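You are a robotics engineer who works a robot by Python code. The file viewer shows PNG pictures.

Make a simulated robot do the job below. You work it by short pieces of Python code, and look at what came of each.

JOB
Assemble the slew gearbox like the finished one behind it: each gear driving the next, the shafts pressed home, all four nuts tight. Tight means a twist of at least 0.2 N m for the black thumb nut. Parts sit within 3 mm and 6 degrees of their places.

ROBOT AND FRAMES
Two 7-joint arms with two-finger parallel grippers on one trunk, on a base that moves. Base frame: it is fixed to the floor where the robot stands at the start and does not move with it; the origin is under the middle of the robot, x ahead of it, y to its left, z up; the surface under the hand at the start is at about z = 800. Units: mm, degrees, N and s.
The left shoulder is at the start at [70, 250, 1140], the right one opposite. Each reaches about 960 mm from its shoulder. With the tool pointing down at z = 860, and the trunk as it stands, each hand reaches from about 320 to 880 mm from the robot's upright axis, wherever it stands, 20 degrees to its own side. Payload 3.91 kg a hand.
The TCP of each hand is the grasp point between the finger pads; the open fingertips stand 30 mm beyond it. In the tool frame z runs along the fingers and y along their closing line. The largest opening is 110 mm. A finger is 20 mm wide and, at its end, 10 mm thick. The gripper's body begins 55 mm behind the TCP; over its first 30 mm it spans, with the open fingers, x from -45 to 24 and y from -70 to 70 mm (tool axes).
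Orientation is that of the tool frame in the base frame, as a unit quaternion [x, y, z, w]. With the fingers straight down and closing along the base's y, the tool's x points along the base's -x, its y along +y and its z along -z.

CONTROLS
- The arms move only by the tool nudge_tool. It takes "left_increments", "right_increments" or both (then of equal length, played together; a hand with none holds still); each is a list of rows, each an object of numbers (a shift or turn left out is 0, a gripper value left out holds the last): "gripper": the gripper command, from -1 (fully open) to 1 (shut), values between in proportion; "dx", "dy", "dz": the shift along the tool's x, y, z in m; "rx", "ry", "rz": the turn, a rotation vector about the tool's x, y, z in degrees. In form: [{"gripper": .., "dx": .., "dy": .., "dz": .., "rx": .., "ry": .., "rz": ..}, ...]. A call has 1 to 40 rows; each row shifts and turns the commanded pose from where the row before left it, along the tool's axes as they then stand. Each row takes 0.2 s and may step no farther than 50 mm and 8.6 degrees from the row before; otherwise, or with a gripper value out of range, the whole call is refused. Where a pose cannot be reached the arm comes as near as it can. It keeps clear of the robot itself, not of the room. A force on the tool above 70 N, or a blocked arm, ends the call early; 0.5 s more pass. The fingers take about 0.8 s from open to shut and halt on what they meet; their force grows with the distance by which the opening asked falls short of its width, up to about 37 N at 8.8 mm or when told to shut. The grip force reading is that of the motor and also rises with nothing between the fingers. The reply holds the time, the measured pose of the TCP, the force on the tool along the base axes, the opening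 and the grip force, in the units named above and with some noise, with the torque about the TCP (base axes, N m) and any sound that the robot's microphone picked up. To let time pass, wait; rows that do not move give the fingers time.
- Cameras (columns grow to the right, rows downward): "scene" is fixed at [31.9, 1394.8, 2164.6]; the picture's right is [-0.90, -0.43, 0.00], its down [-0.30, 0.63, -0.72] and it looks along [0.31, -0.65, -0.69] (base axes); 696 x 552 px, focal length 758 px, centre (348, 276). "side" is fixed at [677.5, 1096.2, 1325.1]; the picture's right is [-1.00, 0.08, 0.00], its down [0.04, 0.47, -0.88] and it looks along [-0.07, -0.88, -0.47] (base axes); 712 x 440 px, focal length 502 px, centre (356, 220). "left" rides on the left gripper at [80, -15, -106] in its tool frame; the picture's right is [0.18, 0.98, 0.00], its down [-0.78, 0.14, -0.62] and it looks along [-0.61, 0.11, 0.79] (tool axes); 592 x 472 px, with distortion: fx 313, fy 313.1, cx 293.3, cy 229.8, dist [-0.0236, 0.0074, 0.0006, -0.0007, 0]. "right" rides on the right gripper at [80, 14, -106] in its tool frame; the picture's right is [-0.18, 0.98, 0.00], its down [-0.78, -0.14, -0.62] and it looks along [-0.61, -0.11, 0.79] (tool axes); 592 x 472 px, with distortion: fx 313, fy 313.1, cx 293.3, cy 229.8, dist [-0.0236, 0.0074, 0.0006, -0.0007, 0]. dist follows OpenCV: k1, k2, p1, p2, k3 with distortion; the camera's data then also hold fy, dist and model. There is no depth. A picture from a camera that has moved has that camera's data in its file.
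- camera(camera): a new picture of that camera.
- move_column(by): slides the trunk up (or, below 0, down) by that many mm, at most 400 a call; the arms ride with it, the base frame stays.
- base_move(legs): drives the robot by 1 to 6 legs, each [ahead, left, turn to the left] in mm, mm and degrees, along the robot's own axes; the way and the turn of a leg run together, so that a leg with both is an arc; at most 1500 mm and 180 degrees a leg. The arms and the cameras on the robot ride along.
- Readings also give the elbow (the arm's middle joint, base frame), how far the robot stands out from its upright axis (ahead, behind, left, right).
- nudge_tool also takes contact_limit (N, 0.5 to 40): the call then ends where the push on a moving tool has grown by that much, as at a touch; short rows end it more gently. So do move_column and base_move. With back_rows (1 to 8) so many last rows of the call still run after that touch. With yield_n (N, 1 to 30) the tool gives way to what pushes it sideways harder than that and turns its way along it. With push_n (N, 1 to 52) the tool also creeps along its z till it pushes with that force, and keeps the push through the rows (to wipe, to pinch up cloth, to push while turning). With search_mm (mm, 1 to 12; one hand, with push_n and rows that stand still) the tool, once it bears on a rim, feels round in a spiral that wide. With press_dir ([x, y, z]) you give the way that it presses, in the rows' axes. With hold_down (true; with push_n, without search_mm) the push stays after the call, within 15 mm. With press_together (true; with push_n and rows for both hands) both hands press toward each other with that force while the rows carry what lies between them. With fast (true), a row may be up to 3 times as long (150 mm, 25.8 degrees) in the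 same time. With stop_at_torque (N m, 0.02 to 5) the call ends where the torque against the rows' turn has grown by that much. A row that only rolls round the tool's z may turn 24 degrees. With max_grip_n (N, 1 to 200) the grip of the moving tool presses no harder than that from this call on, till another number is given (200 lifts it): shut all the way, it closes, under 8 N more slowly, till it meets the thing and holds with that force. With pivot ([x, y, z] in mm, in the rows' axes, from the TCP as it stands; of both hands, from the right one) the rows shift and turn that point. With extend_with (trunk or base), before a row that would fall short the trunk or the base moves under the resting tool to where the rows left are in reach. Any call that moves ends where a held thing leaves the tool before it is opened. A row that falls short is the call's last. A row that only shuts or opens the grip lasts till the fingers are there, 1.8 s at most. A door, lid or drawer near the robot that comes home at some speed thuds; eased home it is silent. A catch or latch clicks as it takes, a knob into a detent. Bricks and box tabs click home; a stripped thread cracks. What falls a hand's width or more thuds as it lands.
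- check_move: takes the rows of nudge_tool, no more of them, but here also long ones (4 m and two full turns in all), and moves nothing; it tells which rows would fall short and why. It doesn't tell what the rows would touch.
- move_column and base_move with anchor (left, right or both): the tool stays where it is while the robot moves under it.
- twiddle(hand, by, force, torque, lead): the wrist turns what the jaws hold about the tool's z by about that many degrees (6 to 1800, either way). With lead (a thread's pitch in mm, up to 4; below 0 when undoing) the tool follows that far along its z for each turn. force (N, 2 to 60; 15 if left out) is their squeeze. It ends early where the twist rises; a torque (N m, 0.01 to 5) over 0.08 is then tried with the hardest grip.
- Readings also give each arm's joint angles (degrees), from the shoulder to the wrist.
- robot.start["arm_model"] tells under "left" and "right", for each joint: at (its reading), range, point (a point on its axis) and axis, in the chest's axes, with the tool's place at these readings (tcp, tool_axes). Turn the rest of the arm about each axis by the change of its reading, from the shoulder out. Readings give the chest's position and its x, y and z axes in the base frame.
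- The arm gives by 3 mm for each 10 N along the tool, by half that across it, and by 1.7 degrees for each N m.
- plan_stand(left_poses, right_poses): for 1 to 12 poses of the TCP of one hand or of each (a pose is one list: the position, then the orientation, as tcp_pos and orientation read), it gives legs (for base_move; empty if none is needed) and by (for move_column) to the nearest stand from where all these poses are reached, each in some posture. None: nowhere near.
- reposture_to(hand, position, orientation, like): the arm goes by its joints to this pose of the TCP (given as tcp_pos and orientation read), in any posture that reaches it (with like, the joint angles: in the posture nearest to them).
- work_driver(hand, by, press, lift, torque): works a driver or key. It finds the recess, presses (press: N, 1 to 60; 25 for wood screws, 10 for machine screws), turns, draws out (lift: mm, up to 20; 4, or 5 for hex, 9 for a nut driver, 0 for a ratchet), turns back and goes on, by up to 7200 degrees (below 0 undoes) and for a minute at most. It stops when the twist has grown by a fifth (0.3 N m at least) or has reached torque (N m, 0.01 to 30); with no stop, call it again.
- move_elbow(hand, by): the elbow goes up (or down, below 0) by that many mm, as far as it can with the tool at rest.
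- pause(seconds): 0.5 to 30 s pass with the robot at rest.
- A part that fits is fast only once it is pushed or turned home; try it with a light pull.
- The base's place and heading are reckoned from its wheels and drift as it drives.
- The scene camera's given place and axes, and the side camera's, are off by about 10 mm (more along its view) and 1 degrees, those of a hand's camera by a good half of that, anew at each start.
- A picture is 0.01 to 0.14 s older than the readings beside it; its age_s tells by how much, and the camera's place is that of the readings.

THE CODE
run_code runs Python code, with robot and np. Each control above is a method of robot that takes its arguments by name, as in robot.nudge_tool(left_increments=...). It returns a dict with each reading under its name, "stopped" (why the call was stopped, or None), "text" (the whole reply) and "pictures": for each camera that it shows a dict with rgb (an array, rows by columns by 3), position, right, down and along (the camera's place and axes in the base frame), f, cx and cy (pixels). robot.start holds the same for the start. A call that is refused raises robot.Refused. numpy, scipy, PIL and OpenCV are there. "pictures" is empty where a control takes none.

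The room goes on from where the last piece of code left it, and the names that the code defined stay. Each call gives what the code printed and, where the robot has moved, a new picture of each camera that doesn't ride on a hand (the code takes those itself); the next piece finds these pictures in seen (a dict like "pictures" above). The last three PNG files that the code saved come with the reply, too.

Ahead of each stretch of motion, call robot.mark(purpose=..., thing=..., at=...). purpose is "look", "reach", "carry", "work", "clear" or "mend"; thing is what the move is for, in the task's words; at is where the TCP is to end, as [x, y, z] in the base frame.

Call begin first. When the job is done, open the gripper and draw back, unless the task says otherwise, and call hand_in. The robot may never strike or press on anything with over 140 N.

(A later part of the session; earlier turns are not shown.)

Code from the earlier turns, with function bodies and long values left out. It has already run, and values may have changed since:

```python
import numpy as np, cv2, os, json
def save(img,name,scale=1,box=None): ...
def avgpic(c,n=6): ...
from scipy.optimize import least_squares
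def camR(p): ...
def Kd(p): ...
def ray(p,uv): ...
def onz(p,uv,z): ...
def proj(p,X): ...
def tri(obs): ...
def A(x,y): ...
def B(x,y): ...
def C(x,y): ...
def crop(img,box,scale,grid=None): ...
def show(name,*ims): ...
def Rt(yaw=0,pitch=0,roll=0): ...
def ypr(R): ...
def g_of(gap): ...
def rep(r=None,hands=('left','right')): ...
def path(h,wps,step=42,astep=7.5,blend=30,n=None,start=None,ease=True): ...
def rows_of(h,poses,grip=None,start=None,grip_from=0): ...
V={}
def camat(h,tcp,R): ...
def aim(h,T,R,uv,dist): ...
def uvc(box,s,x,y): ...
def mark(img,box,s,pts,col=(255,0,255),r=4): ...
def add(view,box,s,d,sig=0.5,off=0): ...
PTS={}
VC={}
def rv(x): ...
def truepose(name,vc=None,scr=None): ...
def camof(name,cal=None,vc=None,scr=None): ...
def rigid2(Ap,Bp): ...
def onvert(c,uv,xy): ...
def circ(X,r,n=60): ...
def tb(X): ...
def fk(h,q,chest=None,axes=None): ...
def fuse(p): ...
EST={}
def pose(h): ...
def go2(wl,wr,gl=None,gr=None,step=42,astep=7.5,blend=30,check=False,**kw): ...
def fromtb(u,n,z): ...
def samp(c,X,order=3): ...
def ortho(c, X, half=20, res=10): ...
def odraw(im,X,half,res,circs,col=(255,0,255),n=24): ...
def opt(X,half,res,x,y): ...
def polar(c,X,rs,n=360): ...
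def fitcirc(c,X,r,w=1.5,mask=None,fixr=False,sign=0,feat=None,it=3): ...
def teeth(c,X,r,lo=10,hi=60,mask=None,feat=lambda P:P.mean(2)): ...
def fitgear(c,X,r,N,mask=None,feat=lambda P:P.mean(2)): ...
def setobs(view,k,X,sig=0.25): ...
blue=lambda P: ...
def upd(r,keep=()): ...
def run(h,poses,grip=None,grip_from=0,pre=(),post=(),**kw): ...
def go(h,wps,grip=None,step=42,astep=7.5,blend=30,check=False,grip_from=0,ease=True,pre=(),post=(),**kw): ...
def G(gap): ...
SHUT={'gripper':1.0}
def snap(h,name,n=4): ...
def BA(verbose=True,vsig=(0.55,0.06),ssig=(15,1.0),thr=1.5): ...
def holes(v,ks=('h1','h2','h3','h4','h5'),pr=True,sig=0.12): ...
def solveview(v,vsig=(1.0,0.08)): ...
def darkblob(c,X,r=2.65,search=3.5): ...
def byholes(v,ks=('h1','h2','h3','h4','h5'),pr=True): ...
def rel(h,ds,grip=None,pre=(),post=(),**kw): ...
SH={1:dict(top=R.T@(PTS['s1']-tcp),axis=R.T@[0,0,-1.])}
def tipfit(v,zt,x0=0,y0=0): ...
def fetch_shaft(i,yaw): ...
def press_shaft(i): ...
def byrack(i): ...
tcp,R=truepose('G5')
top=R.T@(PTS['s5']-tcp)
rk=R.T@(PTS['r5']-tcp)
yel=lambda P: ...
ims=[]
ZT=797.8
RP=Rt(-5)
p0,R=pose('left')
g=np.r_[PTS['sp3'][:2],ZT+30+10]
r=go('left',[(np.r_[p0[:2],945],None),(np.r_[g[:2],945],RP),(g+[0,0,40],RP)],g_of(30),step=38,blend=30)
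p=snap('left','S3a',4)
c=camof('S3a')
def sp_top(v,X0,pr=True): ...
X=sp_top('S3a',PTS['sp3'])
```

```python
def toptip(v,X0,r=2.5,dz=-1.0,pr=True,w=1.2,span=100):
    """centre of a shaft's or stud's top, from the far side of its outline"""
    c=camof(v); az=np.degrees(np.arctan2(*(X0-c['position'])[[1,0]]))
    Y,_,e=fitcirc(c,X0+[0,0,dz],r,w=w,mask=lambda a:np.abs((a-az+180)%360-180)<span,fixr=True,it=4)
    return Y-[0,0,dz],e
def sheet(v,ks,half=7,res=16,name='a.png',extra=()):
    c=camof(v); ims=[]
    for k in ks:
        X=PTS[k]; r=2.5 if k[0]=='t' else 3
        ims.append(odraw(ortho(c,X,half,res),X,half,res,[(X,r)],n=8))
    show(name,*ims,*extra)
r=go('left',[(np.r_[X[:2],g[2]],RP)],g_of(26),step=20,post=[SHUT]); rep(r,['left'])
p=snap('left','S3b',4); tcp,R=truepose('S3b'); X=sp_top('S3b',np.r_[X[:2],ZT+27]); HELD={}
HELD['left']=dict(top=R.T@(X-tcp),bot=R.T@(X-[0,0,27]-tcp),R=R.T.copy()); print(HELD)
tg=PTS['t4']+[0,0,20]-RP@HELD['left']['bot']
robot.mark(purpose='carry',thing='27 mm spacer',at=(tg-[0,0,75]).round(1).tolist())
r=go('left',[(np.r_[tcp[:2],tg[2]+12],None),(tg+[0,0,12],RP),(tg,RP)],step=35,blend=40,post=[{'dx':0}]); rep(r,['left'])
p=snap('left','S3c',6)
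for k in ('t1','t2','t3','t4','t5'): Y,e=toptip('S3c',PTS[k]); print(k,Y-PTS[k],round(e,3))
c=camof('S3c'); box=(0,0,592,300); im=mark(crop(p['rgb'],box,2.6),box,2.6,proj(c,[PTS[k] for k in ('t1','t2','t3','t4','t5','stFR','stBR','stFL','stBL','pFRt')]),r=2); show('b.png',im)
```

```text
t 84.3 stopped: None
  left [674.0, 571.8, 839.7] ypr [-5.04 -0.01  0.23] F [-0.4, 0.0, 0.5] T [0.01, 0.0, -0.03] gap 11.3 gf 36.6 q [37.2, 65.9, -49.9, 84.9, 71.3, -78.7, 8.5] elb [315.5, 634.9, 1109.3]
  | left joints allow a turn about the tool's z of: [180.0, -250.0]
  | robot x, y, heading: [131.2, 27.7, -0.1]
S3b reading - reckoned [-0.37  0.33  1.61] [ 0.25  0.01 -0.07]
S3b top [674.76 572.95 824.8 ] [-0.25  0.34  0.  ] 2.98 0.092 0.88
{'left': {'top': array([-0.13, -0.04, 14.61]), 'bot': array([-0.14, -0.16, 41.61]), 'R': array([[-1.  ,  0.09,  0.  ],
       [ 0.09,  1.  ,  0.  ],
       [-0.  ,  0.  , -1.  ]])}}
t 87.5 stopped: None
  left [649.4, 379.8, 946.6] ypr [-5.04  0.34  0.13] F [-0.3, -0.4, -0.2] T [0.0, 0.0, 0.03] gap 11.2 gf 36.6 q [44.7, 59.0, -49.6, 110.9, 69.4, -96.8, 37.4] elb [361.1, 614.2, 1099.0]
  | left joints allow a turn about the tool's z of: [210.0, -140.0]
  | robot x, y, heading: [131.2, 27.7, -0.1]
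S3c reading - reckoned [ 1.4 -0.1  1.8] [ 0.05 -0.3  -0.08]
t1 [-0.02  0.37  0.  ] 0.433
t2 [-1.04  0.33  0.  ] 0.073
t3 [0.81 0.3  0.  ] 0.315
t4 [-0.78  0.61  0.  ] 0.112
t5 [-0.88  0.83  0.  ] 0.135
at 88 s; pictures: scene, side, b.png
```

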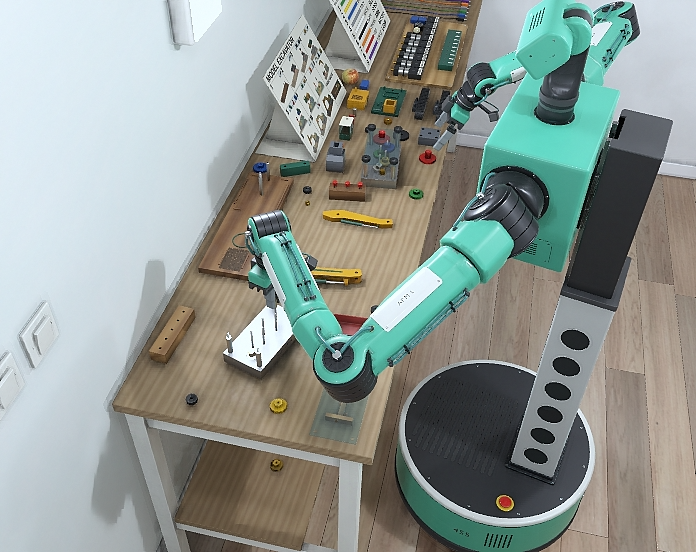

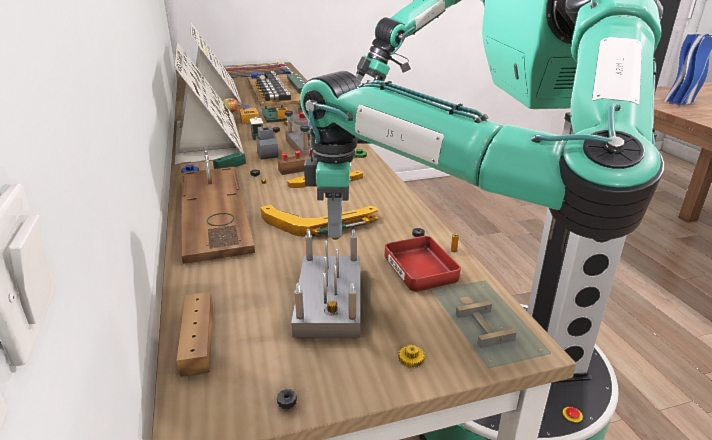

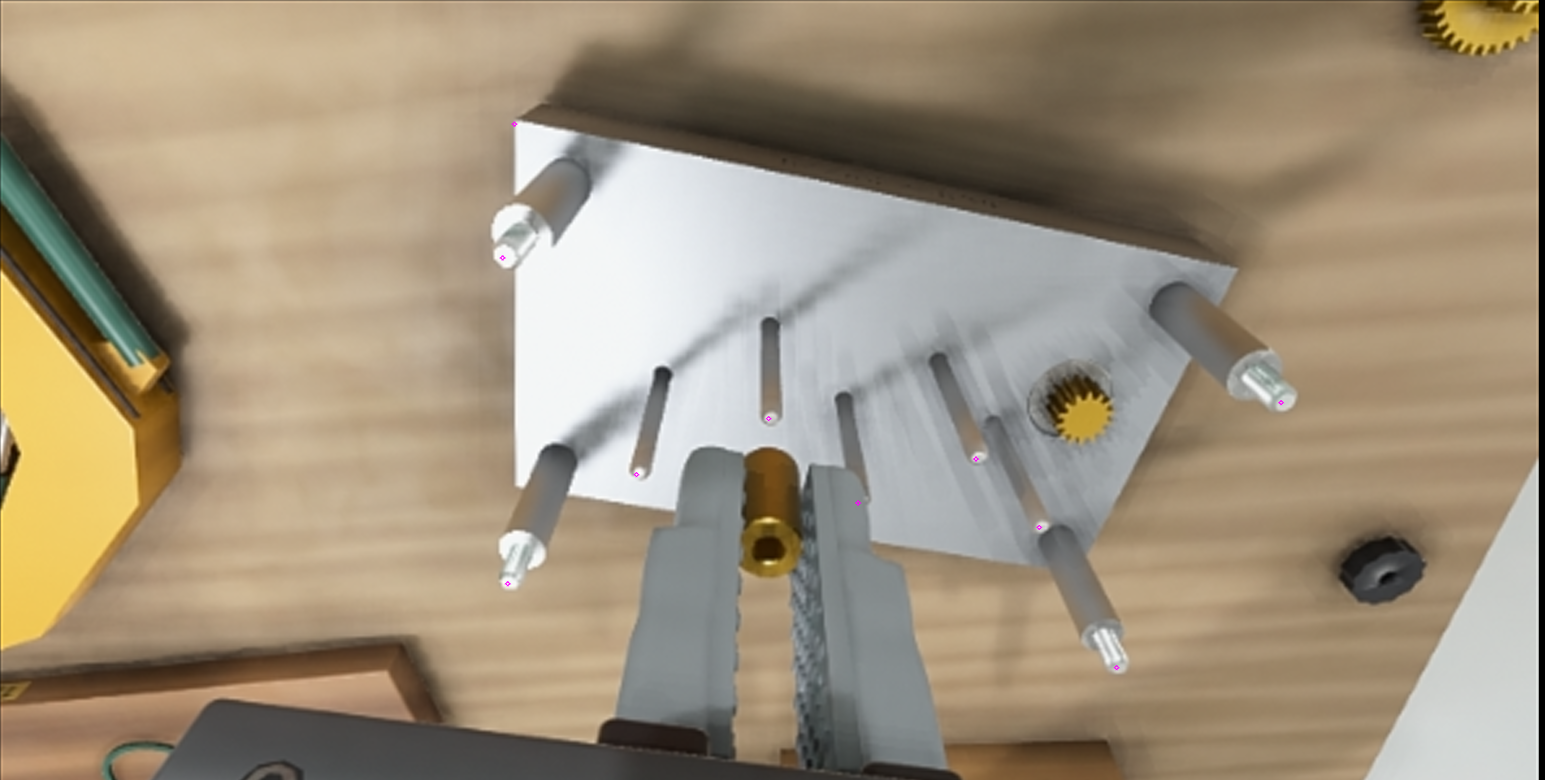

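```python
stc=np.array([PTS[k] for k in ('stFL','stFR','stBL','stBR')]); loc=np.array([[-40,82],[-40,-82],[40,82],[40,-82.]])
Rp,tp_,PYAW=rigid2(loc,stc); print(PYAW,tp_,(loc@Rp.T+tp_-stc[:,:2]).ravel())
PL=dict(c=tp_,yaw=PYAW,z=PTS['h1'][2],hx=52.,hy=94.5,pr=6.5,ph=50.,sr=3.,st=61.5)
PL['shafts']=np.array([(PTS[f'h{i}'][:2]-tp_)@Rp for i in range(1,6)]); PL['posts']=loc; PL['motor']=(PTS['mh'][:2]-tp_)@Rp; print(PL['shafts'],PL['motor'])
def pw(xy,z,P_=None):
    P_=P_ or PL; a=np.radians(P_['yaw']); R=np.array([[np.cos(a),-np.sin(a)],[np.sin(a),np.cos(a)]]); return np.r_[R@np.array(xy)+P_['c'],P_['z']+z]
def cyl_edges(cp,X,r,z0,z1,base=False,top=False,ds=2.5):
    d=cp[:2]-X[:2]; D=np.linalg.norm(d); a0=np.arctan2(d[1],d[0]); al=np.arccos(min(r/D,.99)); Pn=[];T=[]
    for s in (-1,1):
        a=a0+s*al
        for z in np.arange(z0+1,z1-1,ds): Pn.append([X[0]+r*np.cos(a),X[1]+r*np.sin(a),X[2]+z]); T.append([0,0,1.])
    n=max(5,int(r*2))
    if base:
        for a in a0+np.linspace(-1.2,1.2,n): Pn.append([X[0]+r*np.cos(a),X[1]+r*np.sin(a),X[2]+z0]); T.append([-np.sin(a),np.cos(a),0])
    if top:
        for a in a0+np.pi+np.linspace(-1.2,1.2,n): Pn.append([X[0]+r*np.cos(a),X[1]+r*np.sin(a),X[2]+z1]); T.append([-np.sin(a),np.cos(a),0])
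    return Pn,T
def line_edges(a,b,ds=4):
    n=int(np.linalg.norm(b-a)/ds); t=(b-a)/np.linalg.norm(b-a); return [a+(b-a)*s for s in np.linspace(.02,.98,n)],[t]*n
BARE={1:0,2:0,3:0,4:0,5:0}  # height above which each shaft is bare (None: not there)
def plate_edges(cp,P_=None,bare=None,studs=True):
    P_=P_ or PL; bare=bare or BARE; Pn=[];T=[];Tag=[]
    def ad(x,tag): Pn.extend(x[0]); T.extend(x[1]); Tag.extend([tag]*len(x[0]))
    for i,xy in enumerate(P_['shafts']):
        if bare[i+1] is not None and bare[i+1]<52: ad(cyl_edges(cp,pw(xy,0,P_),2.5,bare[i+1],54.8,bare[i+1]==0,True),f't{i+1}')
    for i,xy in enumerate(P_['posts']):
        ad(cyl_edges(cp,pw(xy,0,P_),P_['pr'],0,P_['ph'],True),f'p{i}')
        if studs: ad(cyl_edges(cp,pw(xy,0,P_),P_['sr'],P_['ph']+3,P_['st']-1,False,True,1.5),f's{i}')
    cs=[pw((sx*P_['hx'],sy*P_['hy']),0,P_) for sx,sy in ((-1,-1),(-1,1),(1,1),(1,-1))]
    for i in range(4): ad(line_edges(cs[i],cs[(i+1)%4]),f'e{i}')
    return np.array(Pn),np.array(T),np.array(Tag)
def hand_mask(v,extra=0):
    p=V[v]; c=camat(p['hand'],np.zeros(3),np.eye(3)); m=np.zeros(p['rgb'].shape[:2],np.uint8); g=p['gap']/2
    for s in (-1,1):
        X=np.array([[x,s*y,z] for x in (-11,11) for y,z in ((g-1,31),(g+11,31),(g+18,14),(g-1,-50),(g+22,-50))],float)
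        cv2.fillConvexPoly(m,cv2.convexHull(proj(c,X).astype(np.int32)),1)
    m[268:]=1
    if extra:
        X=np.r_[circ([0,0,30-5],extra[0],20),circ([0,0,extra[1]],extra[0],20)]; cv2.fillConvexPoly(m,cv2.convexHull(proj(c,X).astype(np.int32)),1)
    return cv2.dilate(m,np.ones((5,5),np.uint8))>0
def gradmag(img):
    f=cv2.GaussianBlur(img.astype(np.float32),(0,0),0.5); return cv2.Sobel(f,cv2.CV_32F,1,0,ksize=3)/8,cv2.Sobel(f,cv2.CV_32F,0,1,ksize=3)/8
def search_edges(c,Pn,T,mask,rng,grads):
    uv=proj(c,Pn); t=proj(c,Pn+0.1*T)-uv; t/=np.linalg.norm(t,axis=1)[:,None]+1e-9; n=np.c_[-t[:,1],t[:,0]]
    H,W=mask.shape; ok=(uv[:,0]>5)&(uv[:,0]<W-6)&(uv[:,1]>5)&(uv[:,1]<H-6)&((Pn-c['position'])@c['along']>20)
    ok[ok]=~mask[uv[ok,1].astype(int),uv[ok,0].astype(int)]
    s=np.arange(-rng,rng+.01,.1); Q=uv[:,None]+s[None,:,None]*n[:,None]
    gx,gy=[cv2.remap(g,Q[...,0].astype(np.float32),Q[...,1].astype(np.float32),cv2.INTER_CUBIC) for g in grads]
    Gm=np.linalg.norm(gx*n[:,0,None,None]+gy*n[:,1,None,None],axis=2); i=(Gm*np.exp(-(s/rng)**2*.7)).argmax(1)
    for _ in range(8):
        ar=np.arange(len(i)); up=np.minimum(i+1,len(s)-1); dn=np.maximum(i-1,0); i=np.where(Gm[ar,up]>Gm[ar,i],up,np.where(Gm[ar,dn]>Gm[ar,i],dn,i))
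    st=Gm[np.arange(len(i)),i]; ok&=(i>0)&(i<len(s)-1)&(st>5)
    return ok,uv+s[i][:,None]*n,n,np.clip(st/20,0,1)
def locate(v,edges=None,extra=0,vsig=(1.5,0.07),coarse=0,pr=True,rngs=(3.5,2.5,1.5,1.2),setv=True,mask=None):
    edges=edges or plate_edges; mask=hand_mask(v,extra) if mask is None else mask; grads=gradmag(V[v]['rgb']); d=VC.get(v,np.zeros(6)).copy()
    if coarse:
        Pn,T,Tag=edges(camof(v)['position']); best=(-1,)
        Gs=[cv2.GaussianBlur(g,(0,0),1.0) for g in grads]
        for dx in np.arange(-coarse,coarse+.1,1.):
            for dy in np.arange(-coarse,coarse+.1,1.):
                c=camof(v,vc=d+[dx,dy,0,0,0,0]); uv=proj(c,Pn); t=proj(c,Pn+.1*T)-uv; t/=np.linalg.norm(t,axis=1)[:,None]+1e-9
                ok=(uv[:,0]>2)&(uv[:,0]<589)&(uv[:,1]>2)&(uv[:,1]<469); I=uv[ok].round().astype(int); k=~mask[I[:,1],I[:,0]]; I=I[k]; t=t[ok][k]
                sc_=np.minimum(np.linalg.norm(-Gs[0][I[:,1],I[:,0]]*t[:,1:]+Gs[1][I[:,1],I[:,0]]*t[:,:1],axis=1),20).sum()
                if sc_>best[0]: best=(sc_,dx,dy)
        d[:2]+=best[1:]
    sg=np.repeat(vsig,3) if len(vsig)==2 else np.array(vsig)
    for rng in rngs:
        c=camof(v,vc=d); Pn,T,Tag=edges(c['position']); ok,q,n,w=search_edges(c,Pn,T,mask,rng,grads)
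        for _ in range(3):
            e0=((proj(camof(v,vc=d),Pn[ok])-q[ok])*n[ok]).sum(1); ww=w[ok]/np.sqrt(1+(e0/(0.2*rng))**2)/0.6
            d=least_squares(lambda x:np.r_[((proj(camof(v,vc=x),Pn[ok])-q[ok])*n[ok]).sum(1)*ww,x/sg],d).x
    e=((proj(camof(v,vc=d),Pn[ok])-q[ok])*n[ok]).sum(1)
    if setv: VC[v]=d; EST[V[v]['hand']]=truepose(v)
    if pr: print(v,'corr',d,'n',ok.sum(),'med',round(np.median(np.abs(e)),2),'tcp',truepose(v,d)[0],ypr(truepose(v,d)[1]))
    return d,Pn[ok],q[ok],n[ok],w[ok],Tag[ok],e
keepE=dict(EST)
# fit the plate's sizes in views whose pose is known from the holes
TV={'L3':{i:None for i in range(1,6)},'L6':{i:None for i in range(1,6)},'L10':{i:None for i in range(1,6)},'H3':{1:0,2:0,3:None,4:None,5:None},'H4':{1:0,2:0,3:0,4:None,5:None},'H5':{1:0,2:0,3:0,4:0,5:None}}
keys=['hx','hy','pr','sr','st','yaw']
for rng in (4,2.5,1.5):
    D=[]
    for v,b in TV.items():
        c=camof(v); Pn,T,Tag=plate_edges(c['position'],PL,b); ok,q,n,w=search_edges(c,Pn,T,hand_mask(v,(12,60) if v=='L3' else (3,75)),rng,gradmag(V[v]['rgb']))
        J=[]
        for k in keys+['cx','cy']:
            P2=dict(PL)
            if k in PL: P2[k]=PL[k]+1e-3
            else: P2['c']=PL['c']+1e-3*np.eye(2)[['cx','cy'].index(k)]
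            Pn2=plate_edges(c['position'],P2,b)[0]
            J.append(((proj(c,Pn2)-proj(c,Pn))*n).sum(1)/1e-3 if len(Pn2)==len(Pn) else None)
        if any(j is None for j in J): PL['hx']+=.013; PL['hy']+=.013; PL['pr']+=.013; PL['sr']+=.013; PL['st']+=.013; continue
        ok&=np.array([t[0]!='t' for t in Tag]); D.append((np.array(J).T[ok],((q-proj(c,Pn))*n).sum(1)[ok],w[ok]))
    J=np.concatenate([d[0] for d in D]); e=np.concatenate([d[1] for d in D]); w=np.concatenate([d[2] for d in D])
    x=least_squares(lambda x:(J@x-e)*w,np.zeros(8),loss='cauchy',f_scale=.3).x
    sh=[pw(s,0) for s in PL['shafts']]; mo=pw(PL['motor'],0)
    for k,dx in zip(keys,x): PL[k]+=dx
    PL['c']=PL['c']+x[6:]; Rp=rv([0,0,PL['yaw']])[:2,:2]; PL['shafts']=np.array([(s[:2]-PL['c'])@Rp for s in sh]); PL['motor']=(mo[:2]-PL['c'])@Rp
    print(len(D),x,np.median(np.abs(J@x-e)))
print(PL)
for v,b in TV.items():
    d=locate(v,lambda cp:plate_edges(cp,PL,b),(3,75),setv=False,pr=False)[0]; print(v,d-VC[v])
EST.update(keepE)
res=locate('S3c',extra=(7,42))
```

```text
-5.075095970059997 [663.48 403.5 ] [-0.1  -0.06  0.01 -0.06  0.17  0.12 -0.08  0.  ]
[[  3.48  45.89]
 [-12.    23.87]
 [  4.58   0.06]
 [-13.13 -25.25]
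 [  6.36 -53.07]] [-7.99 65.81]
6 [-0.04  0.37 -0.56 -0.16  0.2  -0.08  0.08 -0.06] 0.1922476570556585
6 [ 0.    0.   -0.01  0.01 -0.02  0.    0.    0.  ] 0.20314081855424176
6 [ 0.   -0.    0.    0.04 -0.04 -0.   -0.   -0.  ] 0.19654989405798767
{'c': array([663.56, 403.44]), 'yaw': np.float64(-5.158475833671384), 'z': np.float64(827.399660543881), 'hx': np.float64(51.961713763781674), 'hy': np.float64(94.87352905491197), 'pr': np.float64(5.938670732168833), 'ph': 50.0, 'sr': np.float64(2.891786573843362), 'st': np.float64(61.63585659891076), 'shafts': array([[  3.33,  45.96],
       [-12.12,  23.91],
       [  4.49,   0.12],
       [-13.19, -25.21],
       [  6.35, -53.01]]), 'posts': array([[-40.,  82.],
       [-40., -82.],
       [ 40.,  82.],
       [ 40., -82.]]), 'motor': array([-8.18, 65.86])}
L3 [ 0.18 -0.07  0.09  0.05  0.05 -0.02]
L6 [ 0.   -0.02  0.23  0.04 -0.02 -0.02]
L10 [ 0.03 -0.01  0.11  0.02 -0.02 -0.02]
H3 [ 0.01 -0.1   0.16  0.07  0.   -0.02]
H4 [-0.05 -0.1   0.06  0.03 -0.03  0.07]
H5 [-0.36 -0.01  0.71  0.02 -0.04 -0.02]
S3c corr [ 0.42 -0.72  0.15  0.02 -0.02  0.04] n 586 med 0.1 tcp [649.69 378.98 946.81] [-5.04  0.31  0.1 ]
at 88 s; pictures: none, as the robot has not moved
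```

```python
PL.update(hx=52.,hy=95.,pr=6.,sr=2.9)
def shaft(i,z=55.9): return pw(PL['shafts'][i-1],z)
def held_circ(v,h,zkey,r,sign,far,feat=None,span=70,w=1.2):
    tcp,R=truepose(v); c=camof(v); X=tcp+R@HELD[h][zkey]; az=np.degrees(np.arctan2(*(c['position']-X)[[1,0]]))+(180 if far else 0)
    Y,rr,e=fitcirc(c,X,r,w=w,sign=sign,feat=feat,mask=(lambda a:np.abs((a-az+180)%360-180)<span) if span<180 else None,fixr=span<180); return R.T@(Y-tcp),round(rr,2),round(e,3)
print(held_circ('S3c','left','top',2.75,1,False,span=180),held_circ('S3c','left','bot',6.5,1,False,span=55))
def thread(h,v,target,bot,below,limit=5,rate=5,near=3.):
    tcp,R=truepose(v); EST[h]=(tcp,R); e=tcp+R@bot-target; print('offset',e); hh=e[2]-near
    ds=[(-e[0]*.6,-e[1]*.6,-hh/3),(-e[0]*.4,-e[1]*.4,-hh/3),(0,0,-hh/3)]+[(0,0,-1.5)]*int(round((near+3)/1.5))
    rest=below-3; n=int(np.ceil(rest/rate)); ds+=[(0,0,-rest/n)]*n if rest>0 else []
    r=rel(h,ds,contact_limit=limit); rep(r,[h]); return r
r=thread('left','S3c',shaft(4),HELD['left']['bot'],55.9+1.5)
p=snap('left','S3d',4); locate('S3d',extra=(7,42)); tcp,R=truepose('S3d'); print(tcp+R@HELD['left']['bot']-shaft(4,0))
show('a.png',crop(p['rgb'],(150,100,450,280),3))
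```

```text
(array([-0.2 , -0.08, 14.61]), np.float64(3.03), 0.074) (array([-0.56, -0.05, 41.61]), 6.5, 0.067)
offset [ 1.89 -0.65 21.9 ]
t 92.1 stopped: stopped in row 18 (left hand): the force on the tool changed by as much as was asked; the commanded pose now lies on the row's line, as far along as the tool got
  left [648.8, 379.8, 868.7] ypr [-5.04  0.23  0.01] F [-1.9, -1.9, 0.5] T [-0.04, 0.06, 0.0] gap 11.2 gf 36.7 q [38.7, 57.3, -52.4, 106.5, 63.5, -89.0, 35.4] elb [349.6, 604.6, 1076.0]
  | left joints allow a turn about the tool's z of: [210.0, -160.0]
  | robot x, y, heading: [131.2, 27.7, -0.1]
  | stopped in row 18 (left hand): the force on the tool changed by as much as was asked; the commanded pose now lies on the row's line, as far along as the tool got
S3d corr [-0.45 -0.47  0.71  0.02 -0.01 -0.02] n 316 med 0.11 tcp [647.91 379.94 869.43] [-5.05  0.19 -0.  ]
[0.   0.24 0.42]
at 92 s; pictures: scene, side, a.png
```

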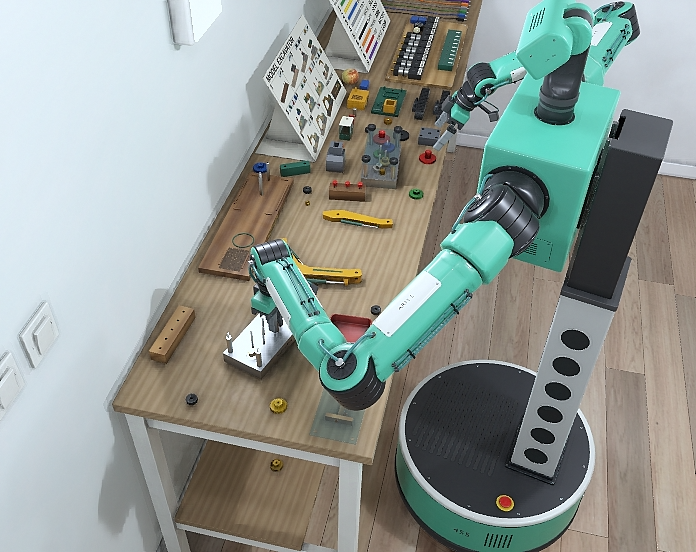

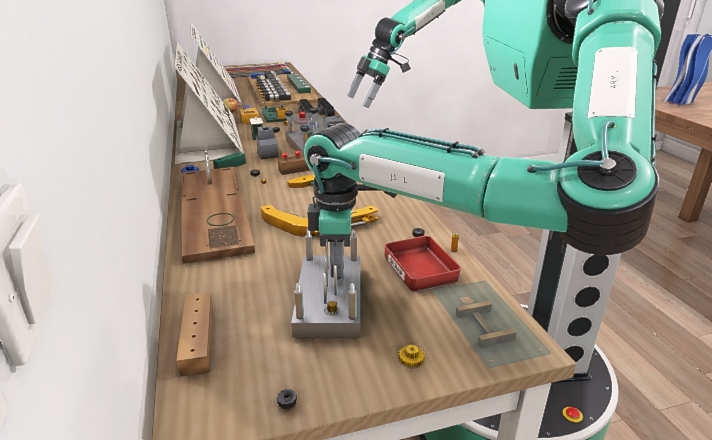

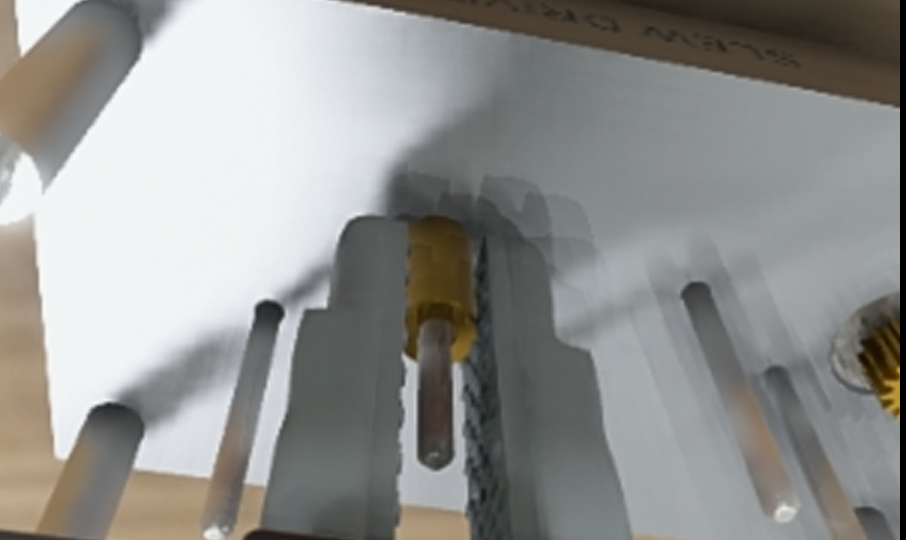

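```python
def ok(h,wps,**kw):
    ps_=path(h,wps,**kw); ps_=ps_ if len(ps_)<=40 else ps_[::2]+[ps_[-1]]
    t=robot.check_move(**{h+'_increments':rows_of(h,ps_)})['text']
    if 'every row is in reach' not in t: print(t)
    return 'every row is in reach' in t
p0,R=pose('left'); g=np.r_[PTS['sp4'][:2],ZT+30+18]; Rg=Rt(-5)
wp=[(np.r_[p0[:2],945],None),(np.r_[g[:2],945],Rg),(g+[0,0,42],Rg)]
if ok('left',wp+[(g,Rg)]):
    robot.mark(purpose='clear',thing='27 mm spacer',at=[*p0[:2].round(1).tolist(),940])
    r=go('left',[(np.r_[p0[:2],922],None)],step=28,ease=False,pre=[G(20)]); BARE[4]=27
    robot.mark(purpose='reach',thing='36 mm spacer',at=g.round(1).tolist())
    r=go('left',wp,g_of(30),step=40,blend=30,grip_from=1); rep(r,['left'])
    p=snap('left','S4a',4); c=camof('S4a'); X=sp_top('S4a',np.r_[PTS['sp4'][:2],ZT+36])
    show('a.png',odraw(ortho(c,X,20,10),X,20,10,[(X,6.5)]),crop(p['rgb'],(0,0,592,300),1.8))
```

```text
left hand would fall short: row 8, 9 (row 8: joint 4 at its end (1 is at the shoulder); short by 20.0 mm and 0.0 degrees; another posture of the arm reaches the last pose; with extend_with the robot looks for a place from which the rows are in reach)
at 92 s; pictures: scene, side
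```

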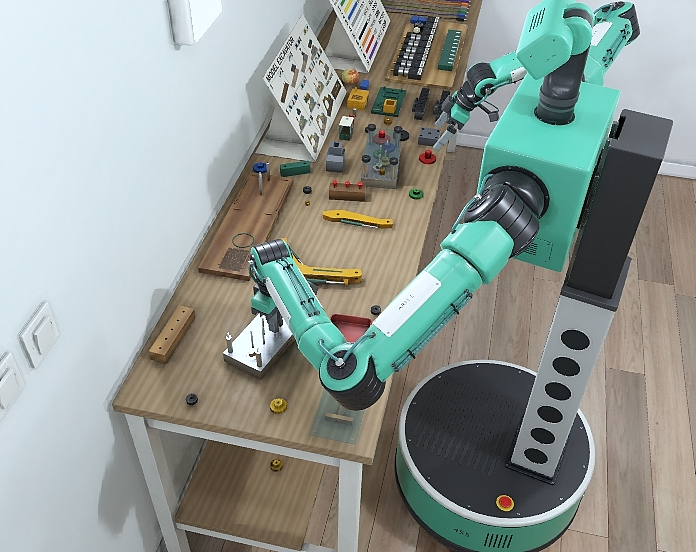

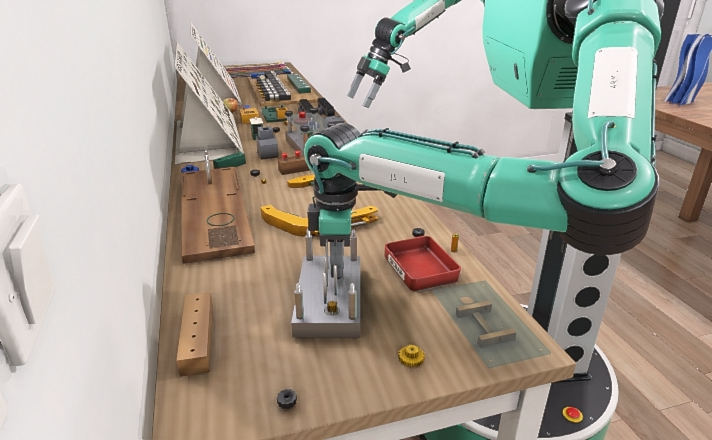

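```python
wp=[(np.r_[p0[:2],942],None),(np.array([565,338,940.]),Rg),(g+[12,6,42],Rg),(g+[0,0,32],Rg)]
if ok('left',wp+[(g,Rg)]):
    robot.mark(purpose='clear',thing='27 mm spacer',at=[*p0[:2].round(1).tolist(),940])
    r=go('left',[(np.r_[p0[:2],922],None)],step=28,ease=False,pre=[G(20)]); BARE[4]=27
    robot.mark(purpose='reach',thing='36 mm spacer',at=g.round(1).tolist())
    r=go('left',wp,g_of(30),step=40,blend=25,grip_from=1); rep(r,['left'])
    p=snap('left','S4a',4); c=camof('S4a'); X=sp_top('S4a',np.r_[PTS['sp4'][:2],ZT+36])
    show('a.png',odraw(ortho(c,X,20,10),X,20,10,[(X,6.5)]),crop(p['rgb'],(0,0,592,300),1.8))
```

```text
t 95.7 stopped: None
  left [412.8, 260.9, 876.8] ypr [-4.59  0.   -0.11] F [-1.0, -0.3, 0.1] T [-0.01, 0.01, 0.04] gap 30.1 gf 0.0 q [23.6, 59.2, -61.3, 144.0, 46.9, -94.8, 69.6] elb [294.6, 613.4, 1046.6]
  | left joints allow a turn about the tool's z of: [260.0, -120.0]
  | robot x, y, heading: [131.2, 27.7, -0.1]
S4a reading - reckoned [ 0.64 -0.53 -1.69] [-0.1  -0.09  0.38]
S4a top [411.55 263.4  833.8 ] [-0.45  1.76  0.  ] 2.91 0.071 0.97
at 96 s; pictures: scene, side, a.png
```

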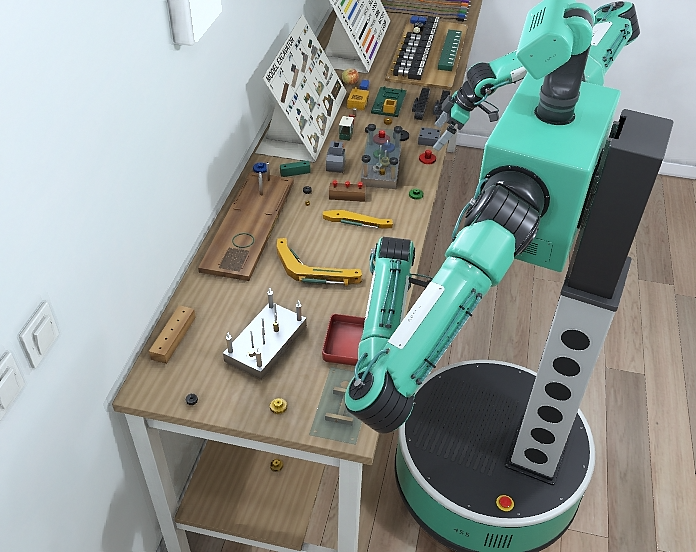

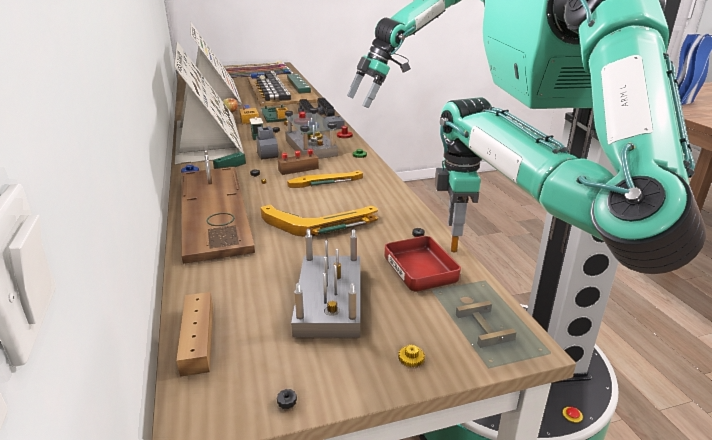

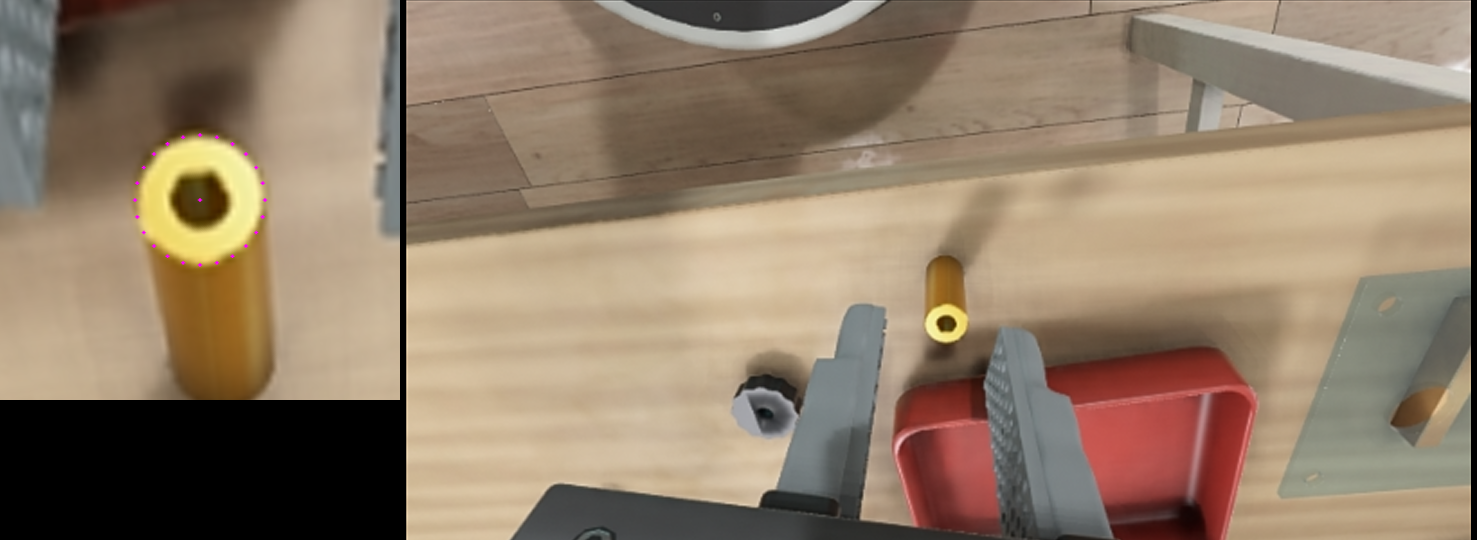

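```python
print('tray rim',[onz(c,uv,830) for uv in ((274,238),(290,230),(340,226))])
r=go('left',[(np.r_[X[:2],g[2]],RP)],g_of(26),step=20,post=[SHUT]); rep(r,['left'])
p=snap('left','S4b',4); tcp,R=truepose('S4b'); X=sp_top('S4b',np.r_[X[:2],ZT+36])
HELD['left']=dict(top=R.T@(X-tcp),bot=R.T@(X-[0,0,36]-tcp)); print(HELD)
tg=shaft(5)+[0,0,20]-RP@HELD['left']['bot']
wp=[(np.r_[tcp[:2],872],None),(tcp*[1,1,0]+[22,-8,897],None),(np.array([540,300,tg[2]+10]),None),(tg+[0,0,10],RP),(tg,RP)]
if ok('left',wp,blend=12,step=35):
    robot.mark(purpose='carry',thing='36 mm spacer',at=(tg-[0,0,75]).round(1).tolist())
    r=go('left',wp,step=35,blend=12,post=[{'dx':0}]); rep(r,['left'])
    p=snap('left','S4c',6); locate('S4c',extra=(7,48))
    print(held_circ('S4c','left','top',2.9,1,False,span=180),held_circ('S4c','left','bot',6.5,1,False,span=55))
    show('a.png',crop(p['rgb'],(150,60,450,260),3))
```

```text
tray rim [array([456.68, 252.21, 830.  ]), array([449.26, 261.61, 830.  ]), array([443.07, 291.57, 830.  ])]
t 97.2 stopped: None
  left [411.3, 263.1, 846.4] ypr [-4.93 -0.23  0.1 ] F [0.1, 1.2, -0.6] T [0.01, -0.03, 0.01] gap 11.7 gf 36.7 q [21.0, 59.3, -63.2, 140.8, 43.0, -91.1, 67.6] elb [287.6, 613.7, 1043.1]
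  | left joints allow a turn about the tool's z of: [270.0, -140.0]
  | robot x, y, heading: [131.2, 27.7, -0.1]
S4b reading - reckoned [-0.32  0.76  0.66] [ 0.09  0.06 -0.02]
S4b top [412.   264.07 833.8 ] [0.45 0.67 0.  ] 3.01 0.034 0.94
{'left': {'top': array([-0.79, -0.05, 12.66]), 'bot': array([-0.83, -0.1 , 48.66])}}
t 100.3 stopped: None
  left [665.4, 350.5, 951.2] ypr [-4.93 -0.23  0.1 ] F [0.2, -0.8, 0.5] T [-0.01, -0.02, 0.01] gap 11.7 gf 36.8 q [46.0, 53.4, -48.8, 109.1, 67.6, -100.8, 39.2] elb [388.2, 588.6, 1081.0]
  | left joints allow a turn about the tool's z of: [210.0, -140.0]
  | robot x, y, heading: [131.2, 27.7, -0.1]
S4c reading - reckoned [ 1.35  0.36 -0.71] [ 0.06  0.14 -0.07]
S4c corr [-0.35 -1.2   0.79  0.01 -0.05  0.01] n 560 med 0.1 tcp [665.3  349.41 952.05] [-5.06 -0.1   0.06]
(array([-0.85, -0.1 , 12.66]), np.float64(2.98), 0.045) (array([-1.19, -0.02, 48.66]), 6.5, 0.029)
at 100 s; pictures: scene, side, a.png
```

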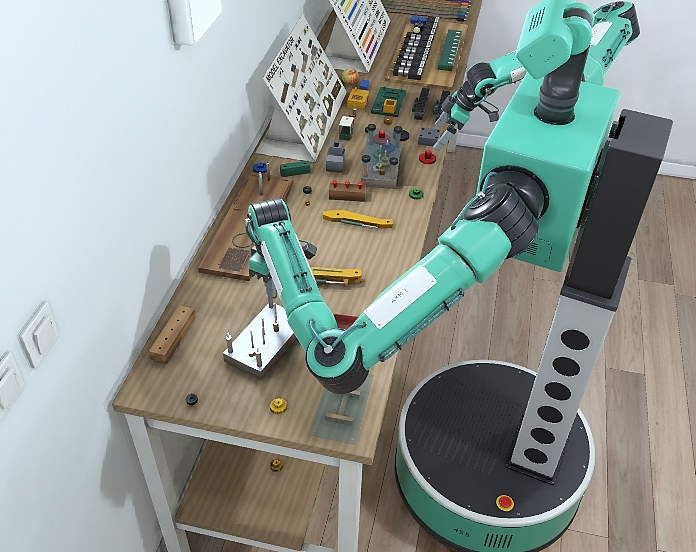

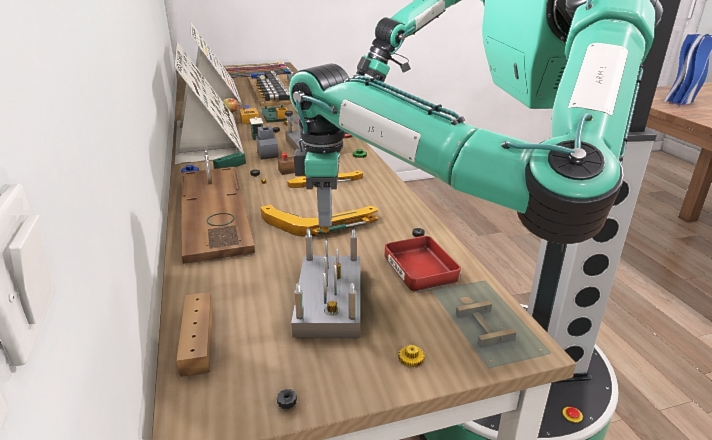

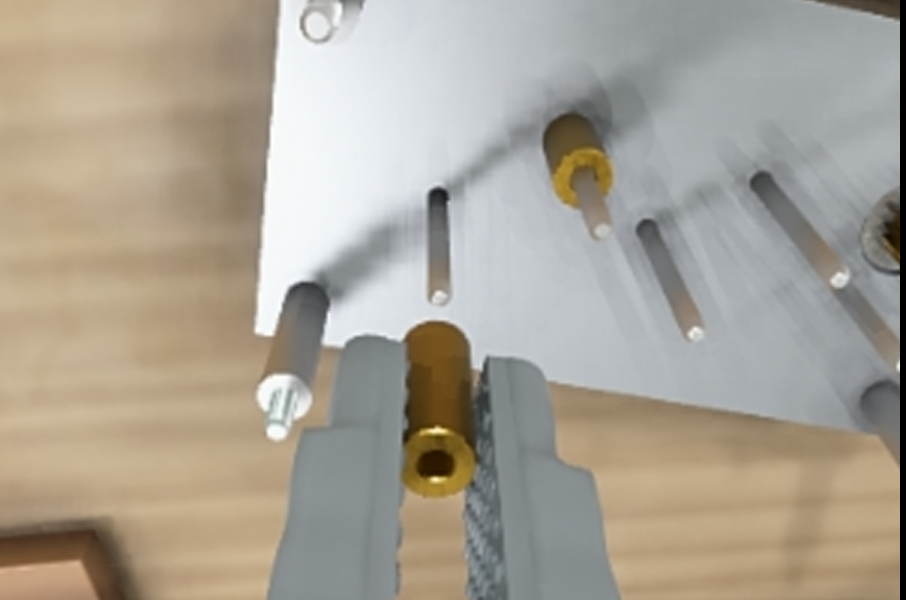

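```python
r=thread('left','S4c',shaft(5),HELD['left']['bot'],55.9+1.5,rate=6)
p=snap('left','S4d',4); locate('S4d',extra=(7,48)); tcp,R=truepose('S4d'); print(tcp+R@HELD['left']['bot']-shaft(5,0))
```

```text
offset [ 0.92 -0.79 20.08]
t 104.2 stopped: None
  left [664.3, 349.4, 877.1] ypr [-4.93 -0.12  0.11] F [2.0, 0.2, 2.7] T [0.03, -0.05, 0.02] gap 11.7 gf 36.9 q [40.9, 52.5, -52.6, 105.0, 62.1, -92.4, 37.2] elb [378.0, 586.5, 1059.9]
  | left joints allow a turn about the tool's z of: [210.0, -150.0]
  | robot x, y, heading: [131.2, 27.7, -0.1]
S4d reading - reckoned [-0.56 -0.19  2.04] [-0.05 -0.1   0.1 ]
S4d corr [ 0.48  0.34 -0.15  0.02 -0.01 -0.05] n 393 med 0.1 tcp [664.31 350.34 876.45] [-5.01  0.    0.04]
[0.01 0.12 0.39]
at 104 s; pictures: scene, side
```

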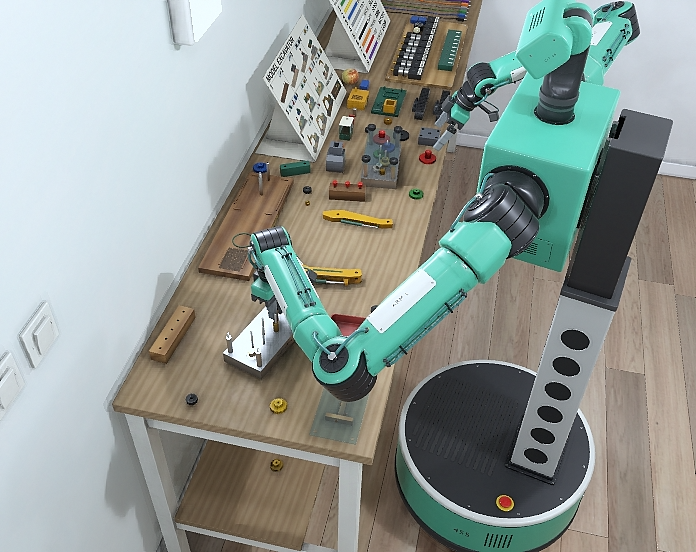

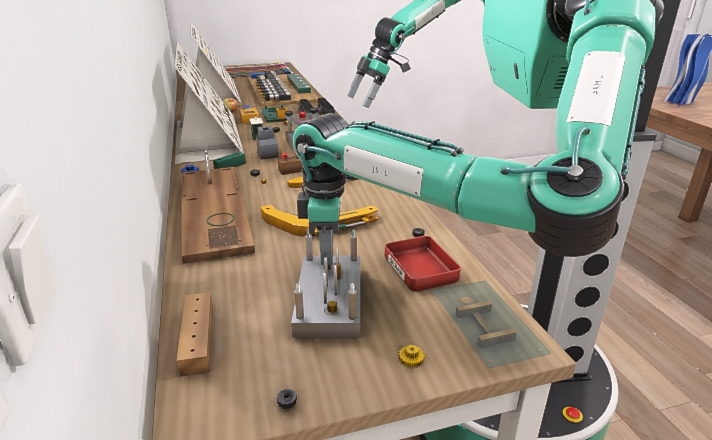

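```python
def go2(wl,wr,gl=None,gr=None,step=42,astep=7.5,blend=30,check=False,**kw):
    n=max(len(path('left',wl,step,astep,blend)),len(path('right',wr,step,astep,blend)))
    pa=path('left',wl,step,astep,blend,n=n); pb=path('right',wr,step,astep,blend,n=n)
    a=rows_of('left',pa,gl); b=rows_of('right',pb,gr)
    while len(a)<len(b): a.append({'dx':0.})
    while len(b)<len(a): b.append({'dx':0.})
    if check:
        t=robot.check_move(left_increments=a[:40],right_increments=b[:40])['text']
        if 'every row is in reach' not in t: print(t)
        return 'every row is in reach' in t
    while a:
        r=upd(robot.nudge_tool(left_increments=a[:40],right_increments=b[:40],**kw)); a=a[40:]; b=b[40:]
        if r['stopped']: return r
    EST['left']=pa[-1]; EST['right']=pb[-1]
    return r
p0,R=pose('left'); BARE[5]=36
wl=[(np.r_[p0[:2],975],None),(fromtb(270,230,1060),Rt(8,12))]; wr=[(fromtb(790,185,1135),Rt(18,25))]
if go2(wl,wr,check=True):
    robot.mark(purpose='clear',thing='36 mm spacer',at=[*p0[:2].round(1).tolist(),940])
    r=go('left',[(np.r_[p0[:2],925],None)],step=28,ease=False,pre=[G(20)])
    robot.mark(purpose='reach',thing='white gear',at=[1094,-778,840])
    r=go2(wl,wr,g_of(60),g_of(70)); rep(r)
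    snap('left','T0',4); snap('right','T0r',4)
    show('a.png',np.concatenate([crop(V[k]['rgb'],(0,0,592,300),2.2)[::-1,::-1] for k in ('T0','T0r')],0))
```

```text
t 108.9 stopped: None
  left [592.1, 361.9, 1059.0] ypr [ 8.09 11.96 -0.16] F [0.0, 0.2, 0.8] T [0.0, 0.0, 0.01] gap 59.5 gf 0.0 q [46.8, 66.3, -40.2, 130.8, 72.4, -101.6, 61.5] elb [334.4, 639.6, 1139.2]
  right [656.2, -155.5, 1134.2] ypr [18.06 25.02 -0.12] F [0.8, -0.1, 0.0] T [0.03, 0.01, -0.03] gap 70.1 gf 0.0 q [89.6, 52.6, -78.6, 126.8, -104.5, 85.0, -124.1] elb [459.4, -526.2, 1248.4]
  | left joints allow a turn about the tool's z of: [230.0, -110.0]
  | right joints allow a turn about the tool's z of: [310.0, -50.0]
  | robot x, y, heading: [131.2, 27.7, -0.1]
T0 reading - reckoned [-0.91 -0.24 -1.45] [-0.17 -0.01  0.05]
T0r reading - reckoned [-0.01 -0.37 -1.73] [-0.06  0.04  0.02]
at 109 s; pictures: scene, side, a.png
```

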